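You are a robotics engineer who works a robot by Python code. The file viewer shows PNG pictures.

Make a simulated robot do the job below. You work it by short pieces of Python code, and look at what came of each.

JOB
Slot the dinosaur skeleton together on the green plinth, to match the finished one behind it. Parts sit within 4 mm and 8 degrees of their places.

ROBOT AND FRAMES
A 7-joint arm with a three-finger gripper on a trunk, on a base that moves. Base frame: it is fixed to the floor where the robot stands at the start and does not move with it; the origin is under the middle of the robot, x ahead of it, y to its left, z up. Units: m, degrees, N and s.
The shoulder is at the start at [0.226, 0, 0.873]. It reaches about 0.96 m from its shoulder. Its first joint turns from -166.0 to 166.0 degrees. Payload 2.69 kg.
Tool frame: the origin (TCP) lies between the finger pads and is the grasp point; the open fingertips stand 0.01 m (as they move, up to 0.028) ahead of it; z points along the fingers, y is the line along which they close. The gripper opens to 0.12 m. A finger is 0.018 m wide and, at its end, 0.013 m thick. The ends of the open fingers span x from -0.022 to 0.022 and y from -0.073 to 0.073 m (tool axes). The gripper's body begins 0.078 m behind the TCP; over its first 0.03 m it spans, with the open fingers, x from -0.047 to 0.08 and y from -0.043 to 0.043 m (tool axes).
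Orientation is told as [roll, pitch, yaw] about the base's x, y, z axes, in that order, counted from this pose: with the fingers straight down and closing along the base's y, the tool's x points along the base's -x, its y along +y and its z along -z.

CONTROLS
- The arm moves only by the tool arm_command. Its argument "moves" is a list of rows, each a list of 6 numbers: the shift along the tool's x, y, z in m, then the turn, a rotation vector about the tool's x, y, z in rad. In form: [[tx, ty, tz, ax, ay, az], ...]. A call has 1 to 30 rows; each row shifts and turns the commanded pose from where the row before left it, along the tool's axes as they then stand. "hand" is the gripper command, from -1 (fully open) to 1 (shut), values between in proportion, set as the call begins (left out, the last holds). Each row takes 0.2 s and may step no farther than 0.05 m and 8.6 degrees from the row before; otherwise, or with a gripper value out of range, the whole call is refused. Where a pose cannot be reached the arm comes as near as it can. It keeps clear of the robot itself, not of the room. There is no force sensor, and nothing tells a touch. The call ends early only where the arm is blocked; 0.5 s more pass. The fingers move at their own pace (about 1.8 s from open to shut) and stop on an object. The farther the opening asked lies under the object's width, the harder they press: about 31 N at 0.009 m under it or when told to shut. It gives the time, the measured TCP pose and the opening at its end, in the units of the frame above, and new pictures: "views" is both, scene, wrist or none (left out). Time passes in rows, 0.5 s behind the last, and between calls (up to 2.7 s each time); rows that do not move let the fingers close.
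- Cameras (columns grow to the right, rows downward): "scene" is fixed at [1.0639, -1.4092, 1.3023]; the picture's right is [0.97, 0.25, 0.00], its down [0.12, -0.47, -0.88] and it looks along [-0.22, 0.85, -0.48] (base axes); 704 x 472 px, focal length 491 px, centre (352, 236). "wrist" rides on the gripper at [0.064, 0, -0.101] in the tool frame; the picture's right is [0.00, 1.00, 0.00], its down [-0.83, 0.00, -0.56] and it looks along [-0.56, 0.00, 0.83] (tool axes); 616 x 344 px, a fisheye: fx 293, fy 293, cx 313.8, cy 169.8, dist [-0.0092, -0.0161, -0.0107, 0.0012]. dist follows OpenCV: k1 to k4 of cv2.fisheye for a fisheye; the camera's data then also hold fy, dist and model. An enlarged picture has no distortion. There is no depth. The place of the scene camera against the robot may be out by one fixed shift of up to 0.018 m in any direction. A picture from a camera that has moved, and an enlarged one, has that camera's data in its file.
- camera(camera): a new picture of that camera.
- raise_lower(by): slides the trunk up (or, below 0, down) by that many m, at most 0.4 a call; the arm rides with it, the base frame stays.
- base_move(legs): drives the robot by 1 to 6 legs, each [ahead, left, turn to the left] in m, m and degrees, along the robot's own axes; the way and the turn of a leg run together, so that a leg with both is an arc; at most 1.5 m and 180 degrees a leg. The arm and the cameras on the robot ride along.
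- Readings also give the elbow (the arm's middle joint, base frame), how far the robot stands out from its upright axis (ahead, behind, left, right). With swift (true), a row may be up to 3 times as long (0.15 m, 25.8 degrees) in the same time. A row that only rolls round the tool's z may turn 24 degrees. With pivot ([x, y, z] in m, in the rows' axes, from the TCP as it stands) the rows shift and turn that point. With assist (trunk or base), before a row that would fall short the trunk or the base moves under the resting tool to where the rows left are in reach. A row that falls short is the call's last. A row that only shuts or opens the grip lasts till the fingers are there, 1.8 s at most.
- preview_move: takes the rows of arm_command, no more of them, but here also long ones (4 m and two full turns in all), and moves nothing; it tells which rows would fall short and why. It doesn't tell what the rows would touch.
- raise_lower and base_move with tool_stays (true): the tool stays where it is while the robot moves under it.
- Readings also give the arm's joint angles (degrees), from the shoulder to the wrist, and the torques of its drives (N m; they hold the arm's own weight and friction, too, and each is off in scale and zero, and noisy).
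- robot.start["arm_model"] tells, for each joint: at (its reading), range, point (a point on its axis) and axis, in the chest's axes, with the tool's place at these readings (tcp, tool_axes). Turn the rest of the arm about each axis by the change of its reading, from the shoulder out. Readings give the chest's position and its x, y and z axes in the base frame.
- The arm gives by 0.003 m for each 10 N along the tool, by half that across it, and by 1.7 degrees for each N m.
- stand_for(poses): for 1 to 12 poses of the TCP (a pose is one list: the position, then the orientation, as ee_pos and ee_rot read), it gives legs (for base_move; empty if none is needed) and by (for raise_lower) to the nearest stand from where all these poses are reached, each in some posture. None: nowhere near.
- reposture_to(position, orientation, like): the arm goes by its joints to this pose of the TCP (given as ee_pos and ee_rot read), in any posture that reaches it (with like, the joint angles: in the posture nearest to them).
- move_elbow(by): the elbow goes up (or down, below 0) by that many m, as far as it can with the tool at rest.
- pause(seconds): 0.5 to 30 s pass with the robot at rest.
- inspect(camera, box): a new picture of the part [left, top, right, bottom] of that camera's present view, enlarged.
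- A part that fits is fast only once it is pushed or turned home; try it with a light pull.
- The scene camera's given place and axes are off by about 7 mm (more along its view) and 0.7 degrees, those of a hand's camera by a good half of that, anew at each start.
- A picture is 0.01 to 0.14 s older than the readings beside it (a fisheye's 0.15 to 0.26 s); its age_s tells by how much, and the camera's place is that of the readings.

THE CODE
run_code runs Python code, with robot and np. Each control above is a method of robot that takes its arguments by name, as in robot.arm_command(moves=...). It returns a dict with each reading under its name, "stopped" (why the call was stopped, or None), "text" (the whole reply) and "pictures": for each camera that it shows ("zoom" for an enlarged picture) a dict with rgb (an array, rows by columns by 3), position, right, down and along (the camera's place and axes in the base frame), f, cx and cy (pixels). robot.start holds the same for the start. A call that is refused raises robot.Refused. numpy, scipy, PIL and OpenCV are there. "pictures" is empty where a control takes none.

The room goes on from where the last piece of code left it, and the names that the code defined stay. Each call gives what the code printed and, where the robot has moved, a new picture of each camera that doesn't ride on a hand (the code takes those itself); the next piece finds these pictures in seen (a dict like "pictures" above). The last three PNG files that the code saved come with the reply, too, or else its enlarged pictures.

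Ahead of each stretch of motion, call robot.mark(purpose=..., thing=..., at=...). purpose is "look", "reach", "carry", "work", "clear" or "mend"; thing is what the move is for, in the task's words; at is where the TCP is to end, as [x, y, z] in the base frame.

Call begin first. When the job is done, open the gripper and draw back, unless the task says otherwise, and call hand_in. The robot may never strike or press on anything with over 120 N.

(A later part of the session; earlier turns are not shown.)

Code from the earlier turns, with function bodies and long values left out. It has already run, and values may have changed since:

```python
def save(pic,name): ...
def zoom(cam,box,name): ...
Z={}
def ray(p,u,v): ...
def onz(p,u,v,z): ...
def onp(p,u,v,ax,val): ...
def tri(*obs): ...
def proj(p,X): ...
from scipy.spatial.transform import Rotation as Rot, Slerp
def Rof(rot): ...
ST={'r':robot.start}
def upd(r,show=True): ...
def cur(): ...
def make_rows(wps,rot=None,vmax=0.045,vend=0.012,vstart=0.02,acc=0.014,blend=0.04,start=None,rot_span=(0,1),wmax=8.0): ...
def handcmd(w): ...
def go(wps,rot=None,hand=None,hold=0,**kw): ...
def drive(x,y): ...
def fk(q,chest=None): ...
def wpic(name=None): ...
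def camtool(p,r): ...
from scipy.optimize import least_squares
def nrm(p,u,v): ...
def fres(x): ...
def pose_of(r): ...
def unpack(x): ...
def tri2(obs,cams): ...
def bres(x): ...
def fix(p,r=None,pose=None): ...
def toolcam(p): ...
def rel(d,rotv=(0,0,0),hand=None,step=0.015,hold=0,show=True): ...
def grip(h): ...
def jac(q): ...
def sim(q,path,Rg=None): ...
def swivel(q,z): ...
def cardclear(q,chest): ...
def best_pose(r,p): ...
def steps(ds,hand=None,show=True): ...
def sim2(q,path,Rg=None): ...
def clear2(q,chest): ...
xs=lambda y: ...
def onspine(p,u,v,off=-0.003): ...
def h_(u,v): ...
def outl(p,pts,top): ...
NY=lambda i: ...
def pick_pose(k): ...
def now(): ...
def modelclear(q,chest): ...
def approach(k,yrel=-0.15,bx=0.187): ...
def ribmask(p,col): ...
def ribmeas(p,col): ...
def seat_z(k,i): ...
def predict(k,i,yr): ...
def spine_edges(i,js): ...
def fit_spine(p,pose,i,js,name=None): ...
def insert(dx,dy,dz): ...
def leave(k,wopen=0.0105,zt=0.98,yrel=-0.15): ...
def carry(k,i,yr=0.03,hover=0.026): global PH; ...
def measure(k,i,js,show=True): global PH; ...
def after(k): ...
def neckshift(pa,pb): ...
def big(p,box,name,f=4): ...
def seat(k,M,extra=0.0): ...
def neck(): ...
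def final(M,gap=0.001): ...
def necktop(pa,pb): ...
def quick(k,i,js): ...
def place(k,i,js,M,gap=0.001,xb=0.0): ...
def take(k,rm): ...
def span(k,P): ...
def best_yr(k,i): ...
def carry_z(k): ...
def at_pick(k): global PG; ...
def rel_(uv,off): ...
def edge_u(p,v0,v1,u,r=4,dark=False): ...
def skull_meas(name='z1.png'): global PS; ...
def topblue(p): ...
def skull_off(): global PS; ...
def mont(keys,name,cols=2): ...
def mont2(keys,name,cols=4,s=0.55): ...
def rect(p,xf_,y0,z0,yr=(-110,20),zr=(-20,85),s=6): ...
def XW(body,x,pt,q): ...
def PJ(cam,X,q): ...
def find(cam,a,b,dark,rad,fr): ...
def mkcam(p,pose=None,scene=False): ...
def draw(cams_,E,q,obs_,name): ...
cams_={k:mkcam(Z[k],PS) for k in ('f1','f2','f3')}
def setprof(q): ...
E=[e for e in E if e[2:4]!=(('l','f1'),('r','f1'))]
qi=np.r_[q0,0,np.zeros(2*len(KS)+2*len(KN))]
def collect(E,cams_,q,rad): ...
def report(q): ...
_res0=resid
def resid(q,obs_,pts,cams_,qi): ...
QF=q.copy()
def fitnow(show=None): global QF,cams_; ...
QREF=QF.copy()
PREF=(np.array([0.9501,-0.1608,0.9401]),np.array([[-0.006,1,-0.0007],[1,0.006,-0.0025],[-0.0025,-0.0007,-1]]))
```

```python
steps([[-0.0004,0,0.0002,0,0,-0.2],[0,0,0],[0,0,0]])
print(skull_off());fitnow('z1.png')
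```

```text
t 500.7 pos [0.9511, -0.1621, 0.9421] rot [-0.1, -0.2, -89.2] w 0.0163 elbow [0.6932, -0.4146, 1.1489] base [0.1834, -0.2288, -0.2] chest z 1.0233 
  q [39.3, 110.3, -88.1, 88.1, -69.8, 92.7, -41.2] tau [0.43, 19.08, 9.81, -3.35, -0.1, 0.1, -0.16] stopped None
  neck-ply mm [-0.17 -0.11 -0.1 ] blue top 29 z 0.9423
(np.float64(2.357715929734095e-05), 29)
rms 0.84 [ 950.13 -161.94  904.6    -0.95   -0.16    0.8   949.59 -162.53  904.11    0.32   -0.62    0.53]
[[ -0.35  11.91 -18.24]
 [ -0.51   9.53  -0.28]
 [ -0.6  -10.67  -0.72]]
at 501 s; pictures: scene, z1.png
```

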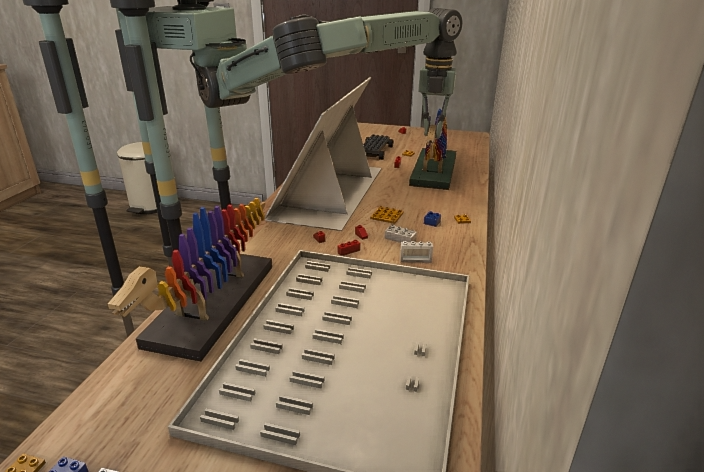

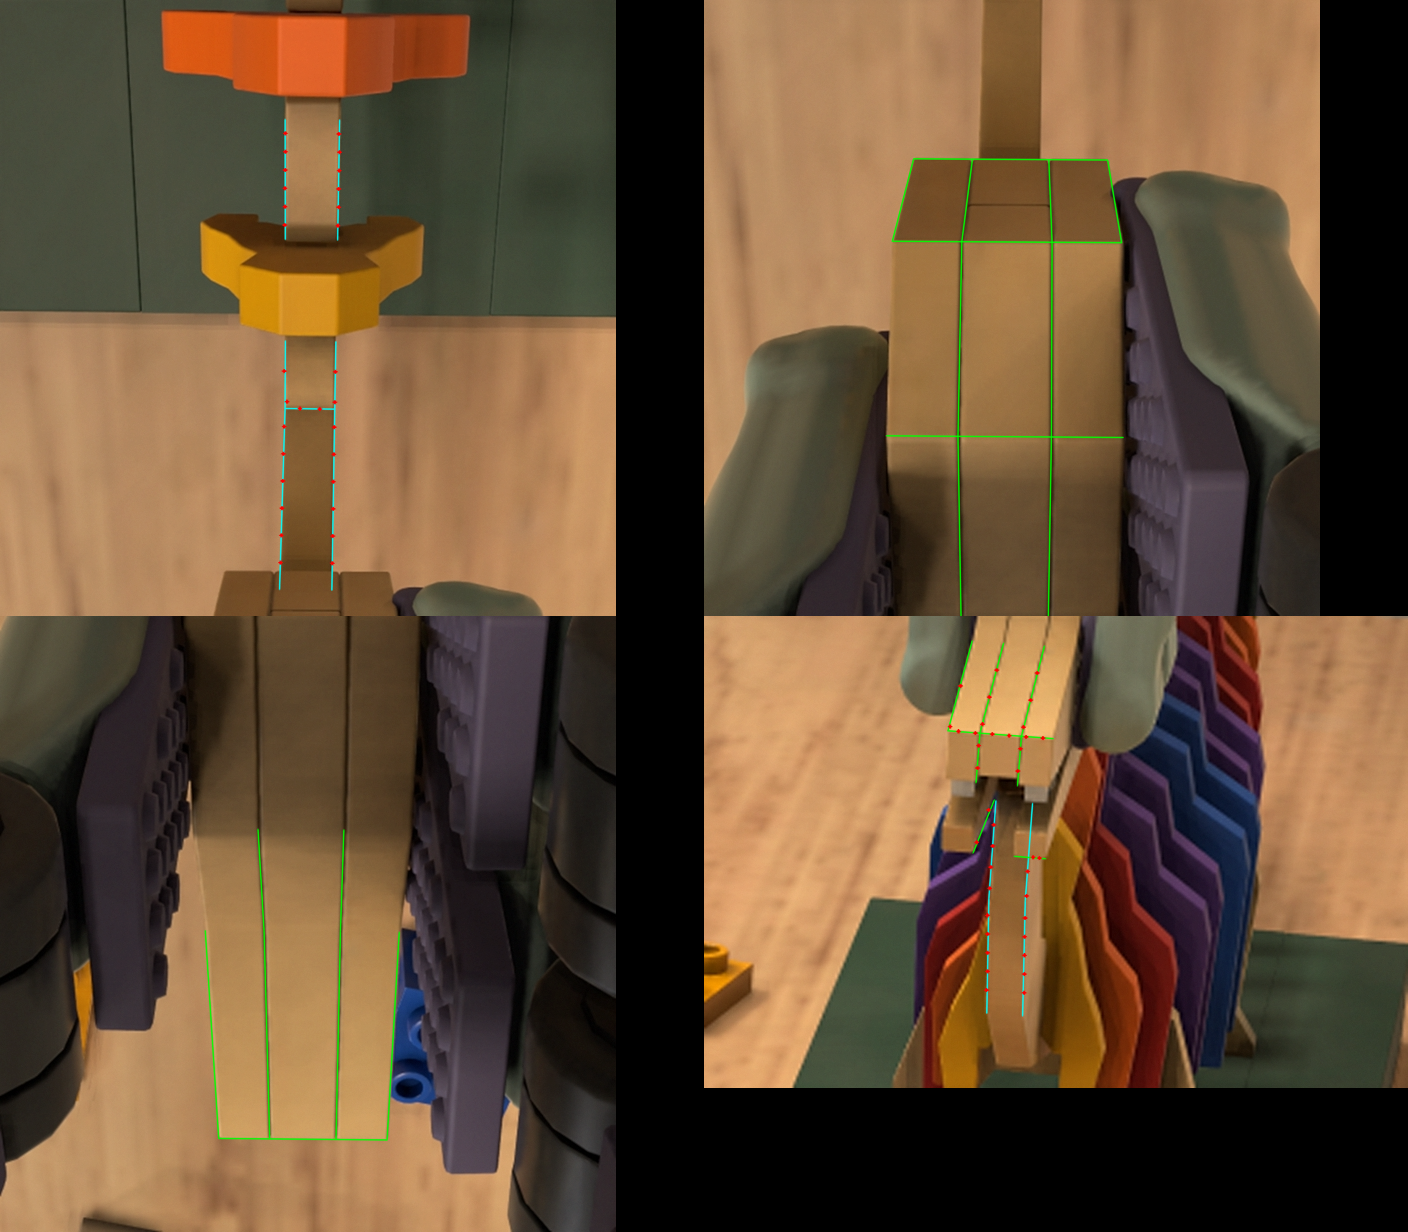

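```python
upd(robot.raise_lower(by=0.0015))
print(skull_off());fitnow('z1.png')
```

```text
t 501.2 pos [0.9505, -0.1634, 0.9417] rot [-0.1, -0.2, -89.2] w 0.0163 elbow [0.692, -0.4145, 1.1493] base [0.1834, -0.2288, -0.2] chest z 1.0233 
  q [39.3, 110.4, -88.0, 88.0, -69.7, 92.7, -41.2] tau [0.09, 20.01, 9.95, -3.75, -0.02, 0.22, -0.19] stopped None
  neck-ply mm [-0.2  -0.13 -0.11] blue top 29 z 0.9418
(np.float64(9.420628100267233e-06), 29)
rms 1.31 [ 950.48 -162.53  904.07   -0.96   -0.12    0.84  949.99 -162.41  904.99   -0.38   -0.57    0.63]
[[ -0.3   12.38 -16.96]
 [ -0.45  10.21   1.02]
 [ -0.53  -9.99   0.82]]
at 501 s; pictures: scene, z1.png
```

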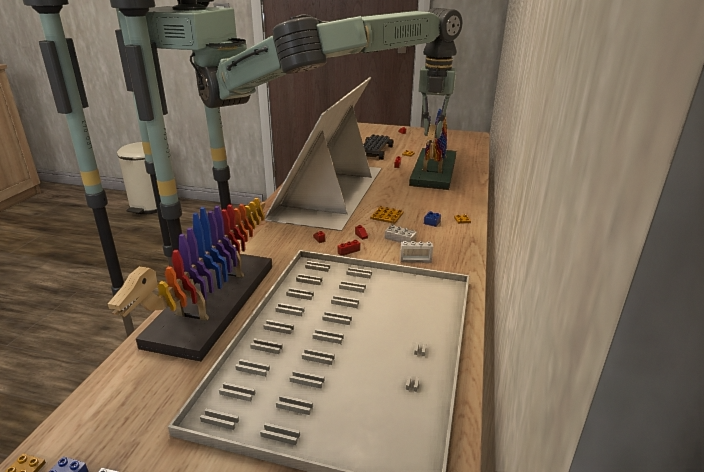

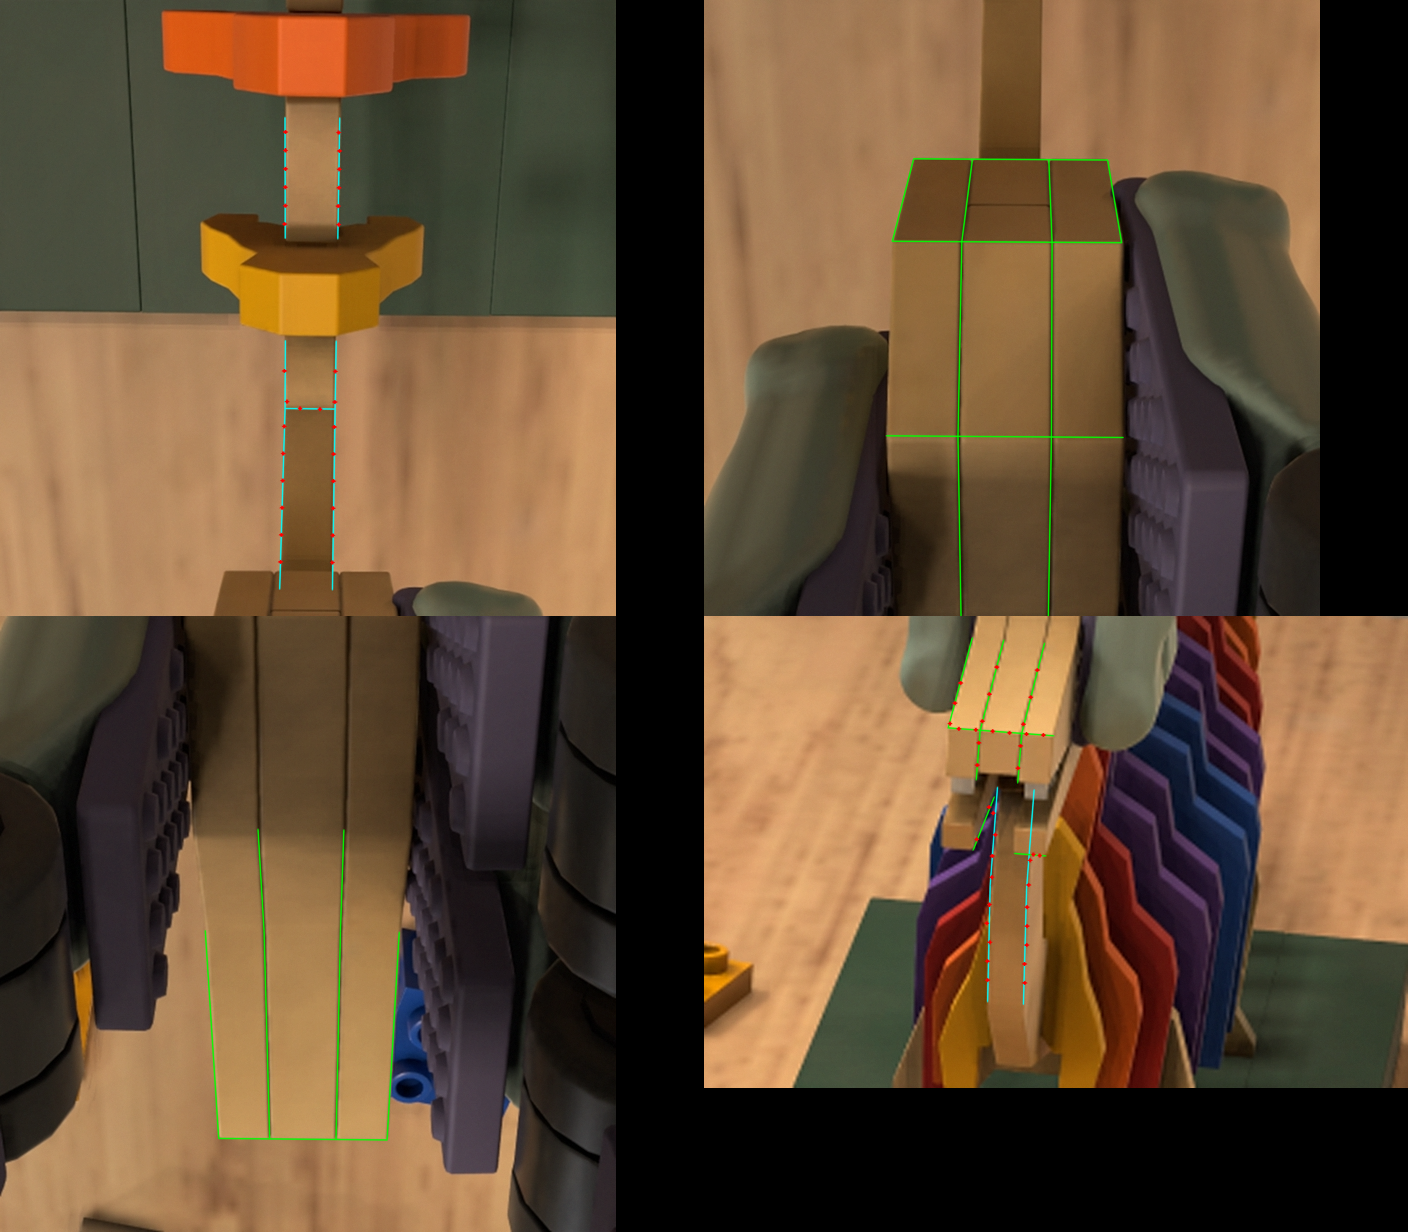

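```python
print(ST['r']['text'][:700])
upd(robot.pause(seconds=0.5))
print(skull_off());fitnow('z1.png')
```

```text
time: 501.2
ee_pos: [0.9505, -0.1634, 0.9417]
ee_rot: [-0.1, -0.2, -89.2]
grip_width: 0.0163
joint angles: [39.3, 110.4, -88.0, 88.0, -69.7, 92.7, -41.2]
joint torques: [0.09, 20.01, 9.95, -3.75, -0.02, 0.22, -0.19]
elbow: [0.692, -0.4145, 1.1493]
trunk travel left (down, up): [-0.602, 0.011]
robot x, y, heading: [0.1834, -0.2288, -0.2]
stands out: [0.819, 0.306, 0.306, 0.306]
chest position: [0.3108, -0.2284, 1.0233]
chest axes: [[1.0, 0.0017, 0.0], [-0.0017, 1.0, 0.0], [0.0, 0.0, 1.0]]
t 501.7 pos [0.9506, -0.1634, 0.9419] rot [-0.1, -0.2, -89.2] w 0.0163 elbow [0.692, -0.4145, 1.1493] base [0.1834, -0.2288, -0.2] chest z 1.0233 
  q [39.3, 110.4, -88.0, 88.0, -69.8, 92.8, -41.2] tau [0.54, 19.66, 9.85, -3.68, -0.08, 0.08, -0.13] stopped None
  neck-ply mm [0.09 0.05 0.05] blue top 29 z 0.942
(np.float64(0.00016895936672921762), 29)
rms 0.84 [ 950.55 -162.49  904.27   -0.96   -0.13    0.84  950.4  -162.76  902.87    0.06   -0.17    0.6 ]
[[ -0.09  12.16 -19.2 ]
 [ -0.11   9.85  -1.23]
 [ -0.2  -10.34  -1.59]]
at 502 s; pictures: scene, z1.png
```

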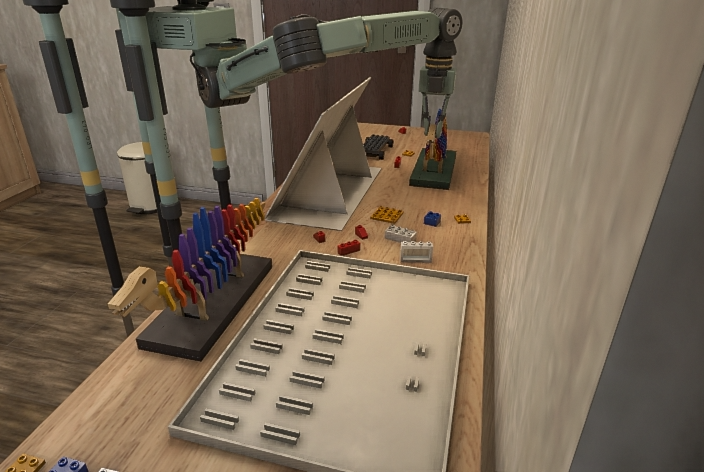

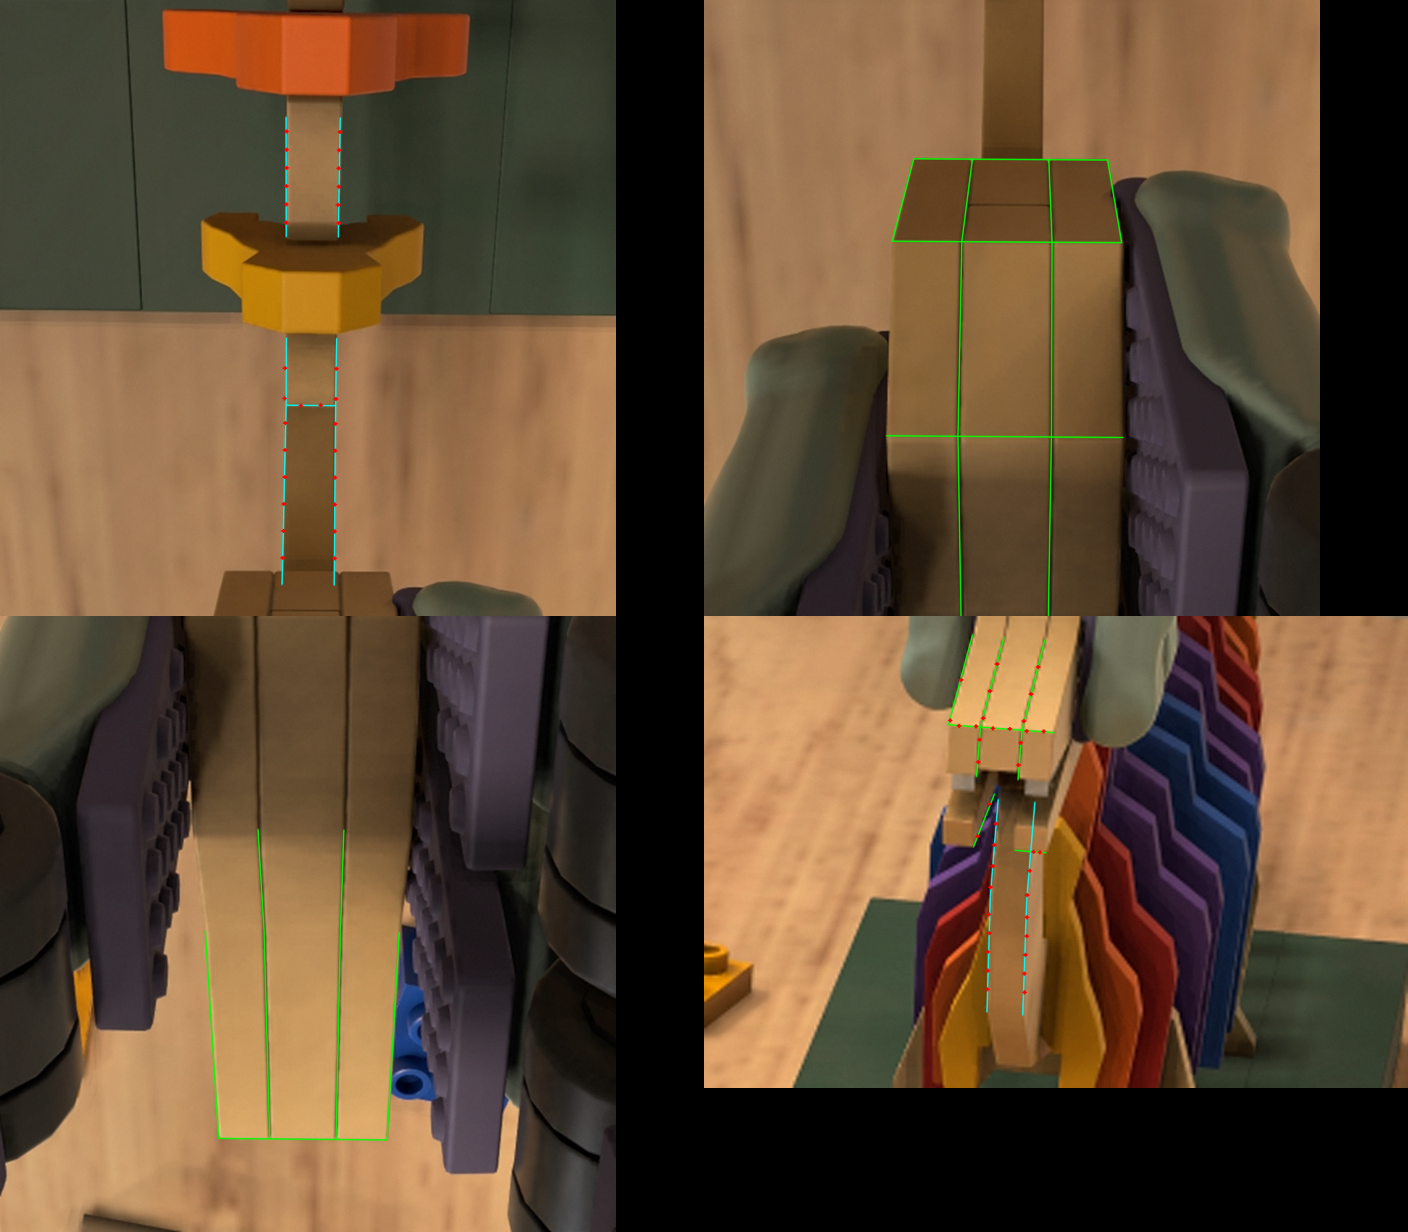

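```python
upd(robot.raise_lower(by=-0.003));upd(robot.pause(seconds=0.5))
print(skull_off());fitnow('z1.png')
```

```text
t 502.4 pos [0.95, -0.1625, 0.939] rot [-0.1, -0.2, -89.2] w 0.0163 elbow [0.6962, -0.4114, 1.148] base [0.1834, -0.2288, -0.2] chest z 1.0233 
  q [39.3, 110.2, -88.2, 88.2, -70.0, 92.5, -41.1] tau [0.61, 19.41, 10.16, -3.33, -0.1, 0.07, -0.13] stopped None
t 502.9 pos [0.9499, -0.1625, 0.9391] rot [-0.1, -0.2, -89.2] w 0.0163 elbow [0.6962, -0.4114, 1.148] base [0.1834, -0.2288, -0.2] chest z 1.0233 
  q [39.3, 110.2, -88.2, 88.2, -70.0, 92.5, -41.1] tau [0.38, 19.44, 10.1, -3.46, -0.06, 0.08, -0.12] stopped None
  neck-ply mm [-0.04  0.05  0.09] blue top 29 z 0.9391
(np.float64(0.00021449615703349678), 29)
rms 1.1 [ 949.52 -162.18  901.34   -0.98   -0.15    0.8   949.34 -162.61  902.81    0.3    -0.17    0.44]
[[ -0.1   12.04 -16.27]
 [ -0.12   9.65   1.69]
 [ -0.25 -10.54   1.23]]
at 503 s; pictures: scene, z1.png
```

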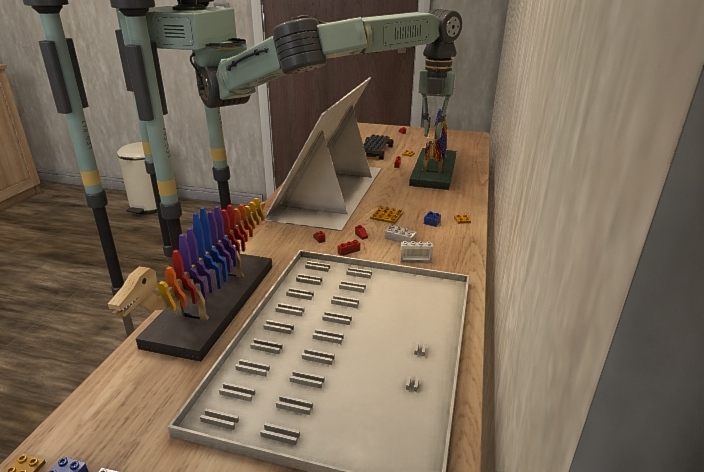

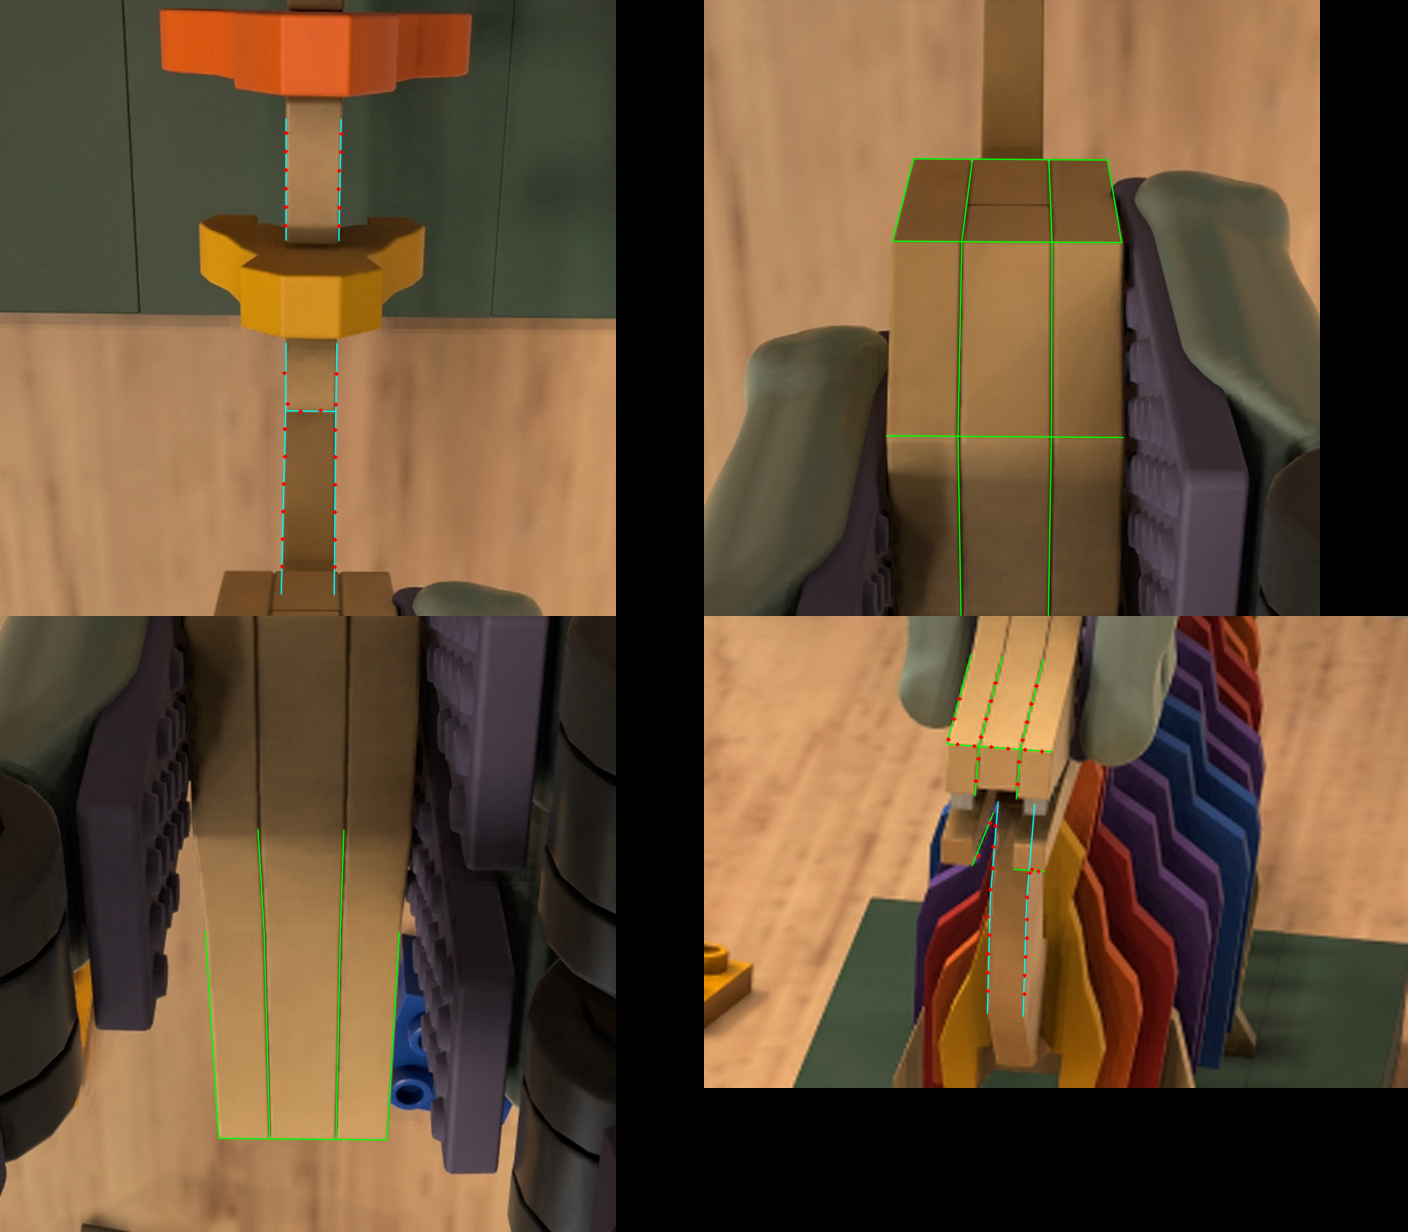

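```python
robot.mark(purpose='carry',thing='skull',at=[0.950,-0.1625,0.931])
def snout():
    p=robot.inspect(camera='scene',box=[402,105,472,165])['pictures']['zoom'];Z['ns']=p;return topblue(p)
for d in (0.003,0.003):
    upd(robot.raise_lower(by=-d));upd(robot.pause(seconds=0.5));tb_=snout();print('blue top',tb_)
    if tb_<28:break
print(skull_off())
```

```text
t 503.6 pos [0.9512, -0.1622, 0.9379] rot [-0.1, -0.2, -89.0] w 0.0163 elbow [0.6949, -0.4138, 1.1435] base [0.1834, -0.2288, -0.2] chest z 1.0189 
  q [39.3, 110.4, -88.2, 88.1, -69.7, 92.6, -41.2] tau [0.39, 19.08, 9.65, -3.29, -0.15, 0.05, -0.1] stopped None
t 504.1 pos [0.9513, -0.1622, 0.9375] rot [-0.1, -0.2, -89.0] w 0.0163 elbow [0.6949, -0.4138, 1.1435] base [0.1834, -0.2288, -0.2] chest z 1.0189 
  q [39.3, 110.4, -88.2, 88.1, -69.8, 92.6, -41.2] tau [0.61, 19.33, 9.95, -3.48, -0.08, 0.13, -0.15] stopped None
blue top 29
t 505.0 pos [0.95, -0.1623, 0.9338] rot [-0.1, -0.2, -89.1] w 0.0163 elbow [0.6923, -0.4143, 1.1439] base [0.1834, -0.2288, -0.2] chest z 1.0149 
  q [39.3, 110.5, -88.1, 88.0, -69.6, 92.6, -41.3] tau [0.3, 19.15, 9.75, -3.65, -0.18, 0.12, -0.17] stopped None
t 505.5 pos [0.95, -0.1623, 0.9335] rot [-0.1, -0.2, -89.1] w 0.0163 elbow [0.6923, -0.4143, 1.1439] base [0.1834, -0.2288, -0.2] chest z 1.015 
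  q [39.3, 110.5, -88.2, 88.1, -69.6, 92.6, -41.3] tau [0.42, 19.42, 10.15, -3.53, -0.12, 0.14, -0.15] stopped None
blue top 29
  neck-ply mm [0.02 0.09 0.13] blue top 29 z 0.934
(np.float64(0.00025077382954629345), 29)
at 505 s; pictures: scene, 808_zoom.png, 810_zoom.png, 811_zoom.png
```

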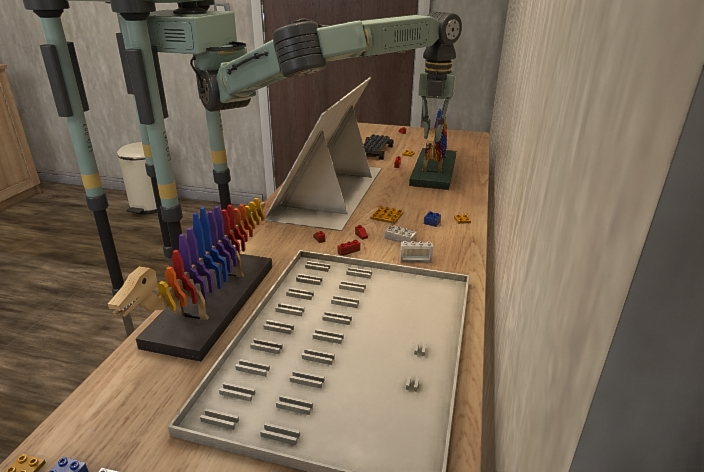

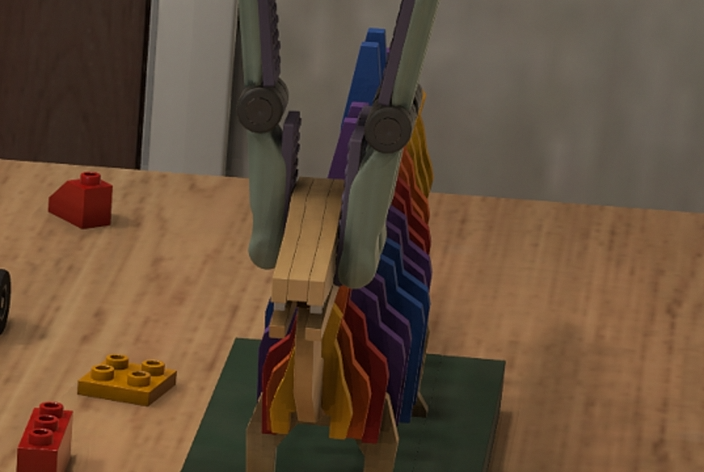

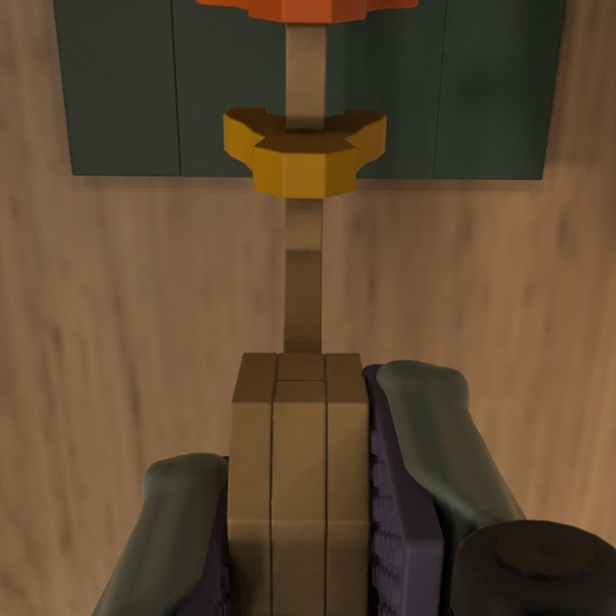

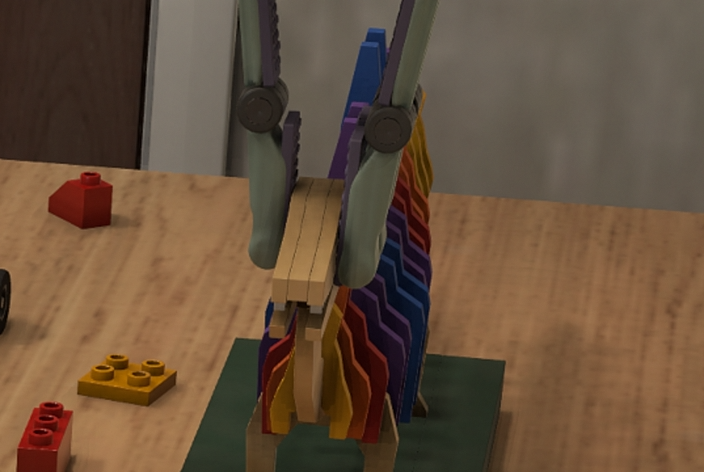

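```python
upd(robot.raise_lower(by=-0.0035));upd(robot.pause(seconds=0.5))
print(skull_off());fitnow('z1.png')
```

```text
t 506.1 pos [0.9512, -0.1632, 0.93] rot [-0.1, -0.2, -89.1] w 0.0163 elbow [0.6952, -0.4118, 1.1409] base [0.1834, -0.2288, -0.2] chest z 1.015 
  q [39.3, 110.3, -88.4, 88.2, -69.8, 92.4, -41.2] tau [0.51, 19.71, 10.16, -3.32, -0.08, 0.09, -0.16] stopped None
t 506.6 pos [0.9511, -0.1632, 0.9301] rot [-0.1, -0.2, -89.1] w 0.0163 elbow [0.6952, -0.4118, 1.1409] base [0.1834, -0.2288, -0.2] chest z 1.015 
  q [39.3, 110.3, -88.4, 88.2, -69.8, 92.4, -41.2] tau [0.47, 19.56, 9.84, -3.5, -0.11, 0.11, -0.14] stopped None
  neck-ply mm [-0.   0.1  0.1] blue top 29 z 0.9303
(np.float64(0.00022222675423676718), 29)
rms 1.48 [ 950.13 -161.88  892.57   -0.96   -0.13    0.87  949.78 -162.41  903.11    0.29   -0.6     0.64]
[[ -0.14  11.76  -7.21]
 [ -0.3    9.39  10.75]
 [ -0.38 -10.81  10.31]]
at 507 s; pictures: scene, z1.png
```

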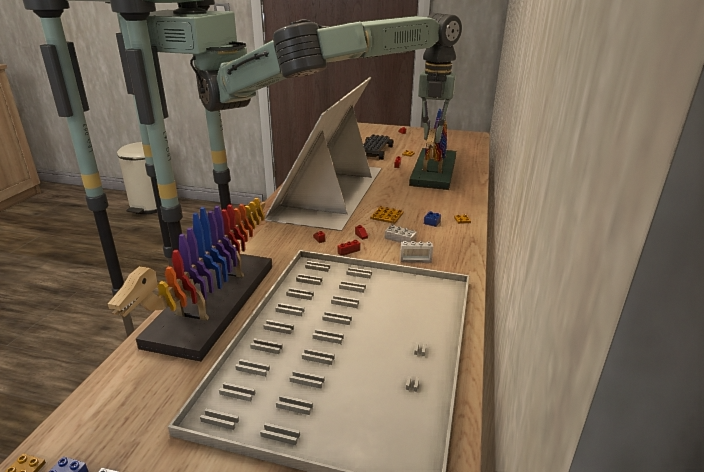

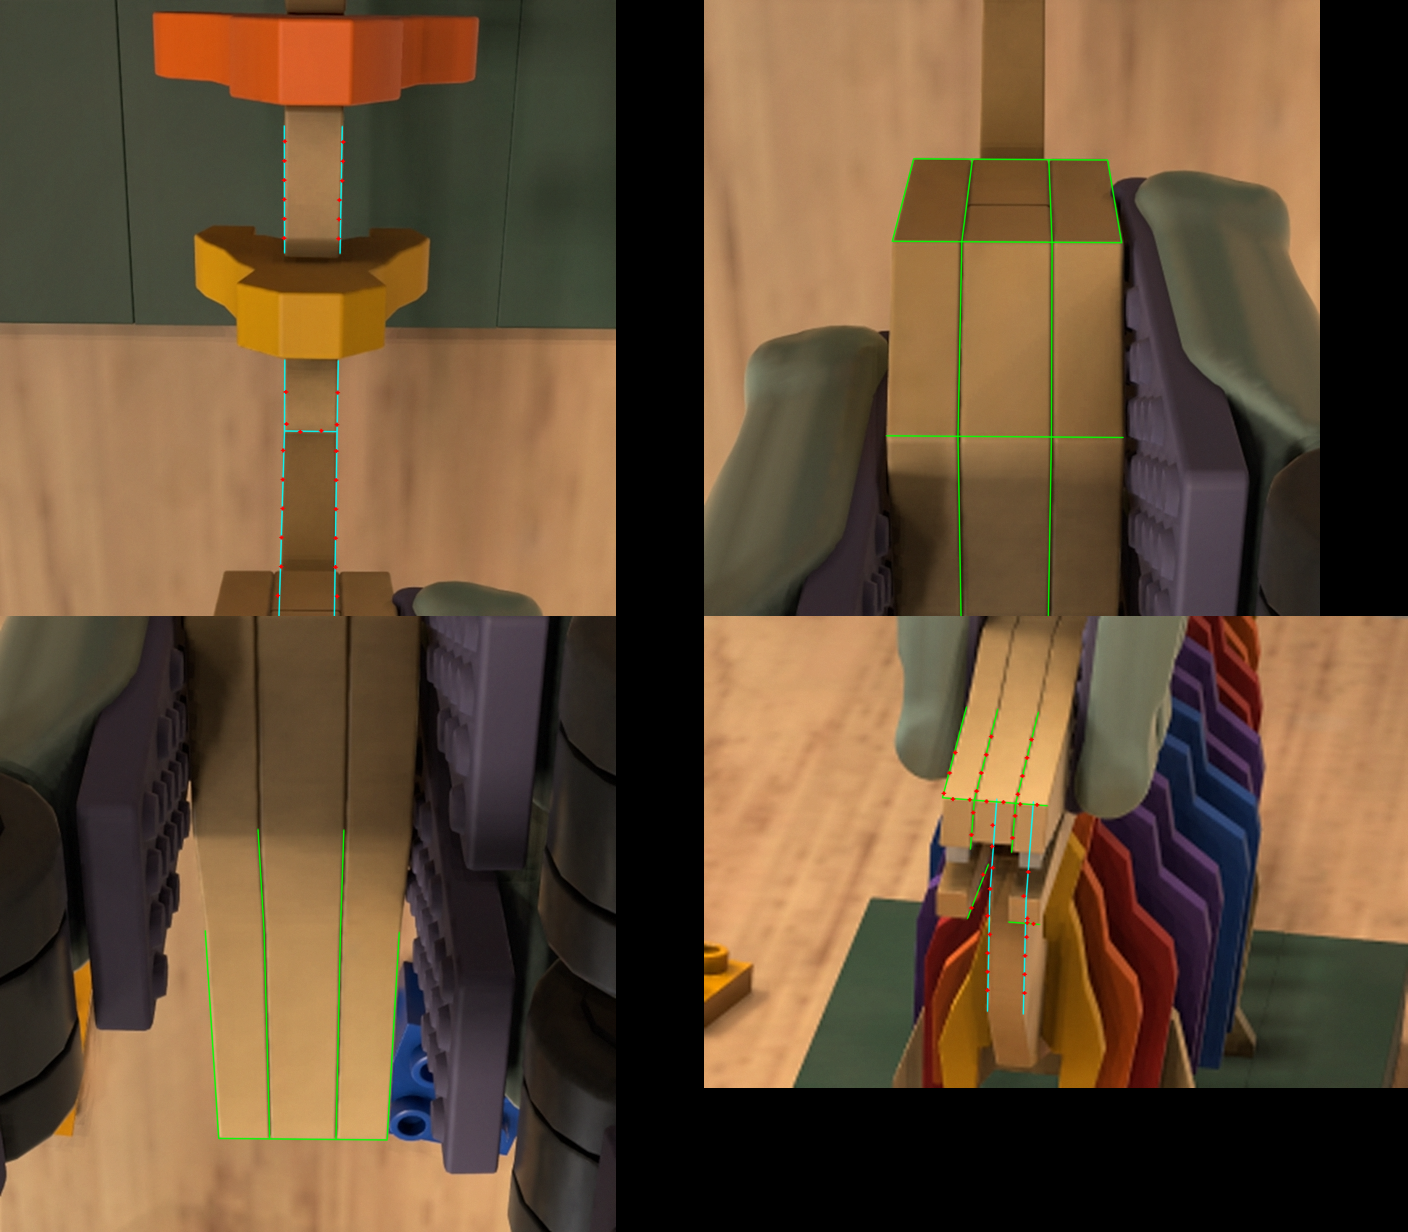

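```python
setprof(QF)
a=(XW('s','l','bl',QF)+XW('s','r','bl',QF))/2;b=(XW('s','l','bu',QF)+XW('s','r','bu',QF))/2
ts=np.linspace(0,1,101);uv=proj(cams_['f2'],a+ts[:,None]*(b-a));im=cams_['f2']['im'][195:215,285:330].mean((1,2));v=195+np.argmin(im);t_=np.interp(v,uv[:,1],ts);print('seam v',v,'height above bottom mm',t_*(b-a)[2]*1000)
```

```text
seam v 204 height above bottom mm 14.378721979748068
at 507 s; pictures: none, as the robot has not moved
```

```python
steps([[0,0,-0.0015],[0,0,0],[0,0,0]])
print(skull_off())
p=robot.inspect(camera='scene',box=[412,130,456,160])['pictures']['zoom'];Z['f6']=p;mont(['f5','f6'],'z1.png')
```

```text
t 507.2 pos [0.9509, -0.1615, 0.9296] rot [-0.1, -0.2, -89.1] w 0.0163 elbow [0.6951, -0.4152, 1.1407] base [0.1834, -0.2288, -0.2] chest z 1.015 
  q [39.3, 110.2, -88.5, 88.3, -69.9, 92.2, -41.1] tau [0.63, 19.13, 9.88, -3.52, -0.1, 0.11, -0.16] stopped None
  neck-ply mm [0.05 0.07 0.08] blue top 29 z 0.93
(np.float64(0.00019734931429115298), 29)
at 507 s; pictures: scene, z1.png
```

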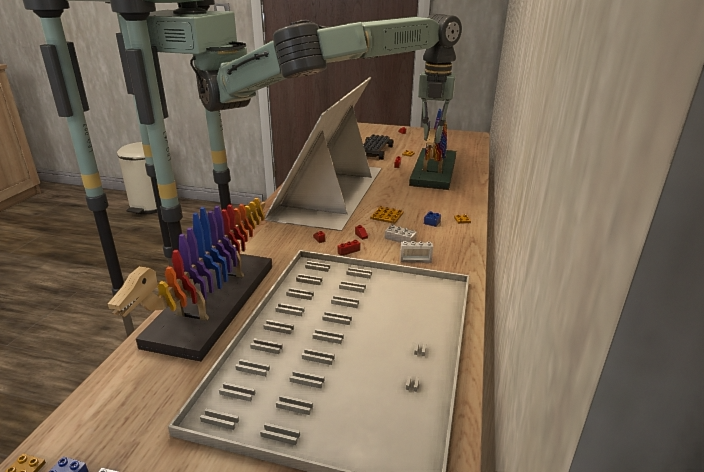

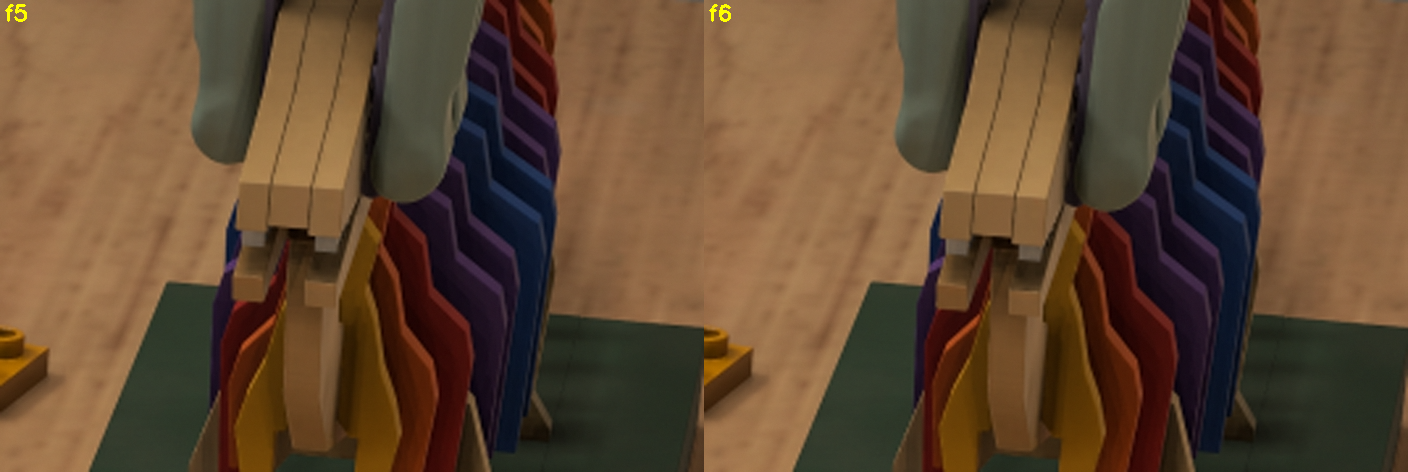

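```python
robot.mark(purpose='clear',thing='skull',at=[0.951,-0.162,1.04])
upd(robot.arm_command(moves=[[0]*6]*3,hand=handcmd(0.034)))
Z['f7']=robot.inspect(camera='scene',box=[412,130,456,160])['pictures']['zoom'];Z['f8']=robot.inspect(camera='wrist',box=[220,20,410,260])['pictures']['zoom'];print(snout());mont(['f6','f7','f8','ns'],'z1.png')
```

```text
t 508.4 pos [0.9509, -0.1615, 0.9295] rot [-0.1, -0.2, -89.1] w 0.0333 elbow [0.6951, -0.4152, 1.1407] base [0.1834, -0.2288, -0.2] chest z 1.015 
  q [39.3, 110.2, -88.5, 88.3, -69.9, 92.2, -41.1] tau [0.49, 19.48, 9.77, -3.56, -0.07, 0.07, -0.15] stopped None
29
at 508 s; pictures: scene, z1.png
```

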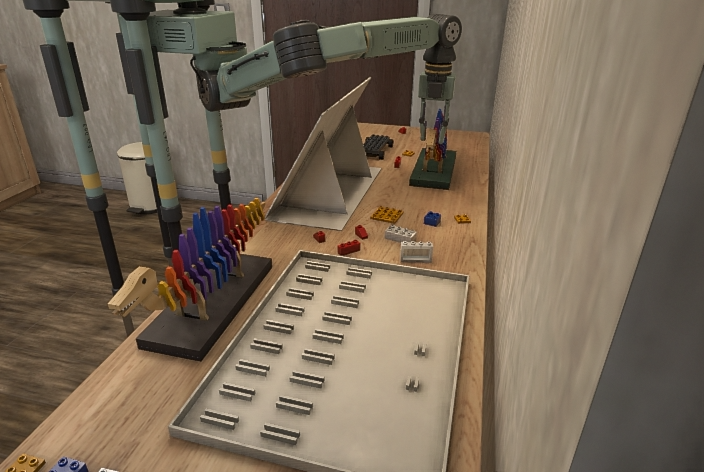

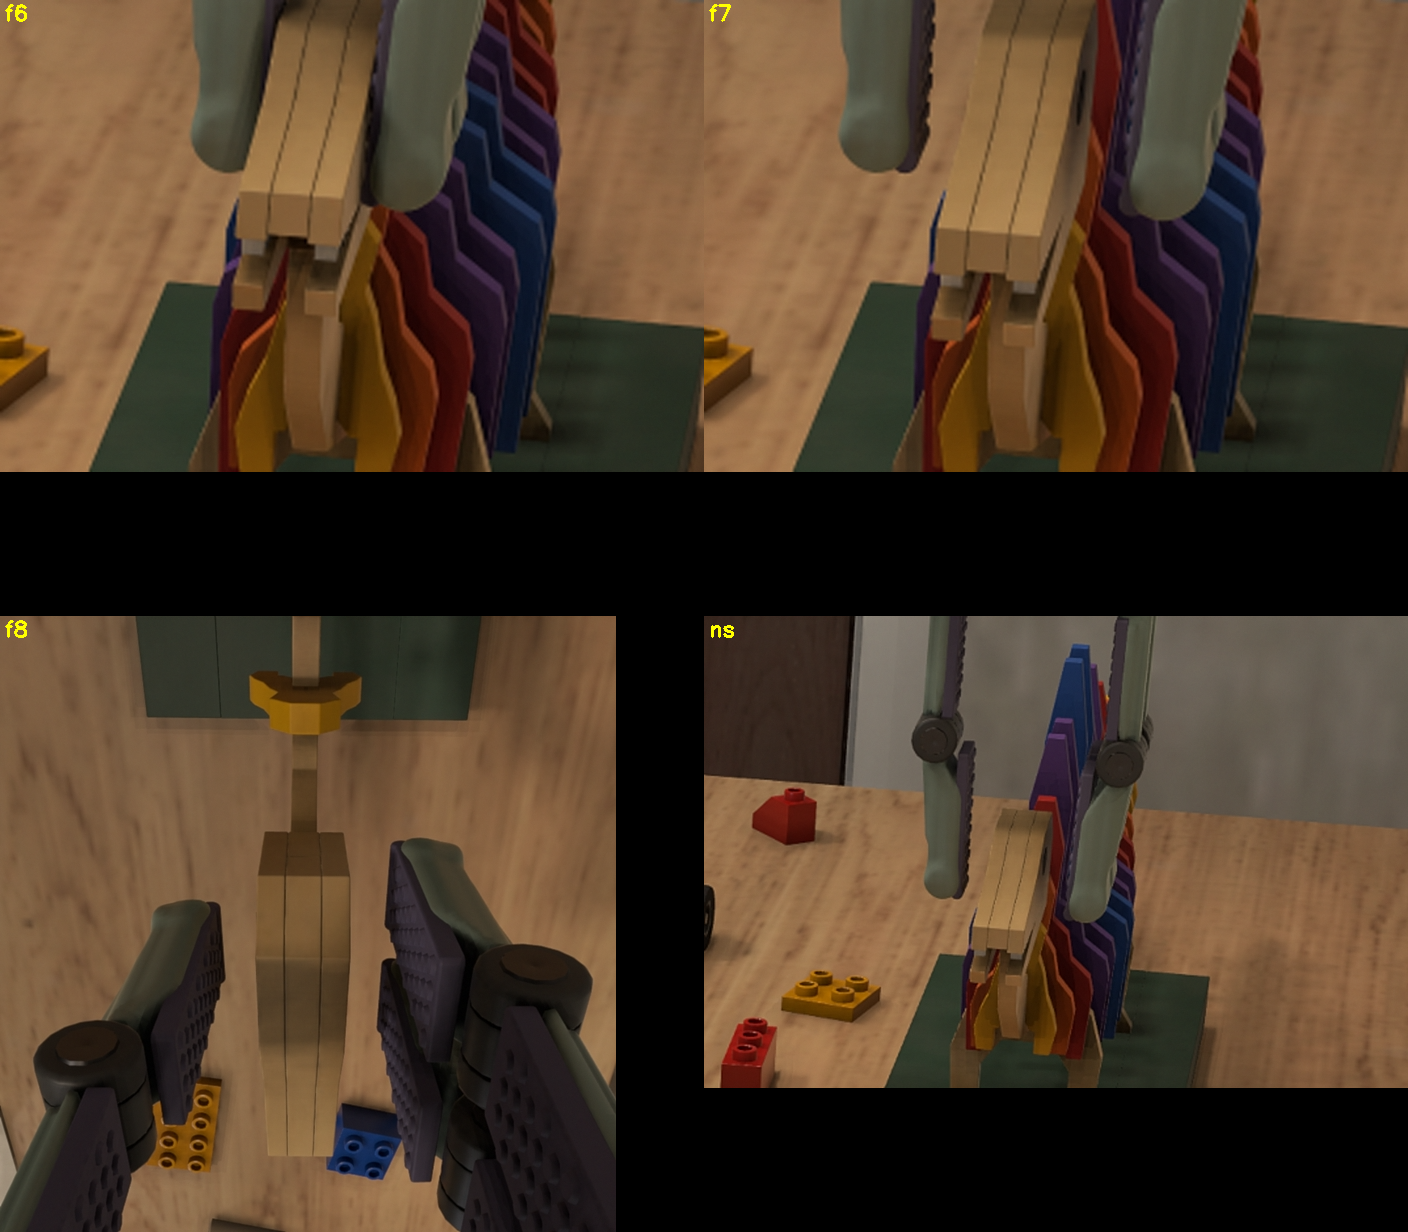

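```python
PS,_=now()
for k,b in dict(f1=[262,0,365,103],f2=[262,70,365,173],f3=[262,150,365,253]).items():Z[k]=robot.inspect(camera='wrist',box=b)['pictures']['zoom']
Z['f5']=robot.inspect(camera='scene',box=[412,130,456,160])['pictures']['zoom'];mont(['f1','f2','f3','f5'],'z1.png')
```

```text
at 508 s; pictures: z1.png
```

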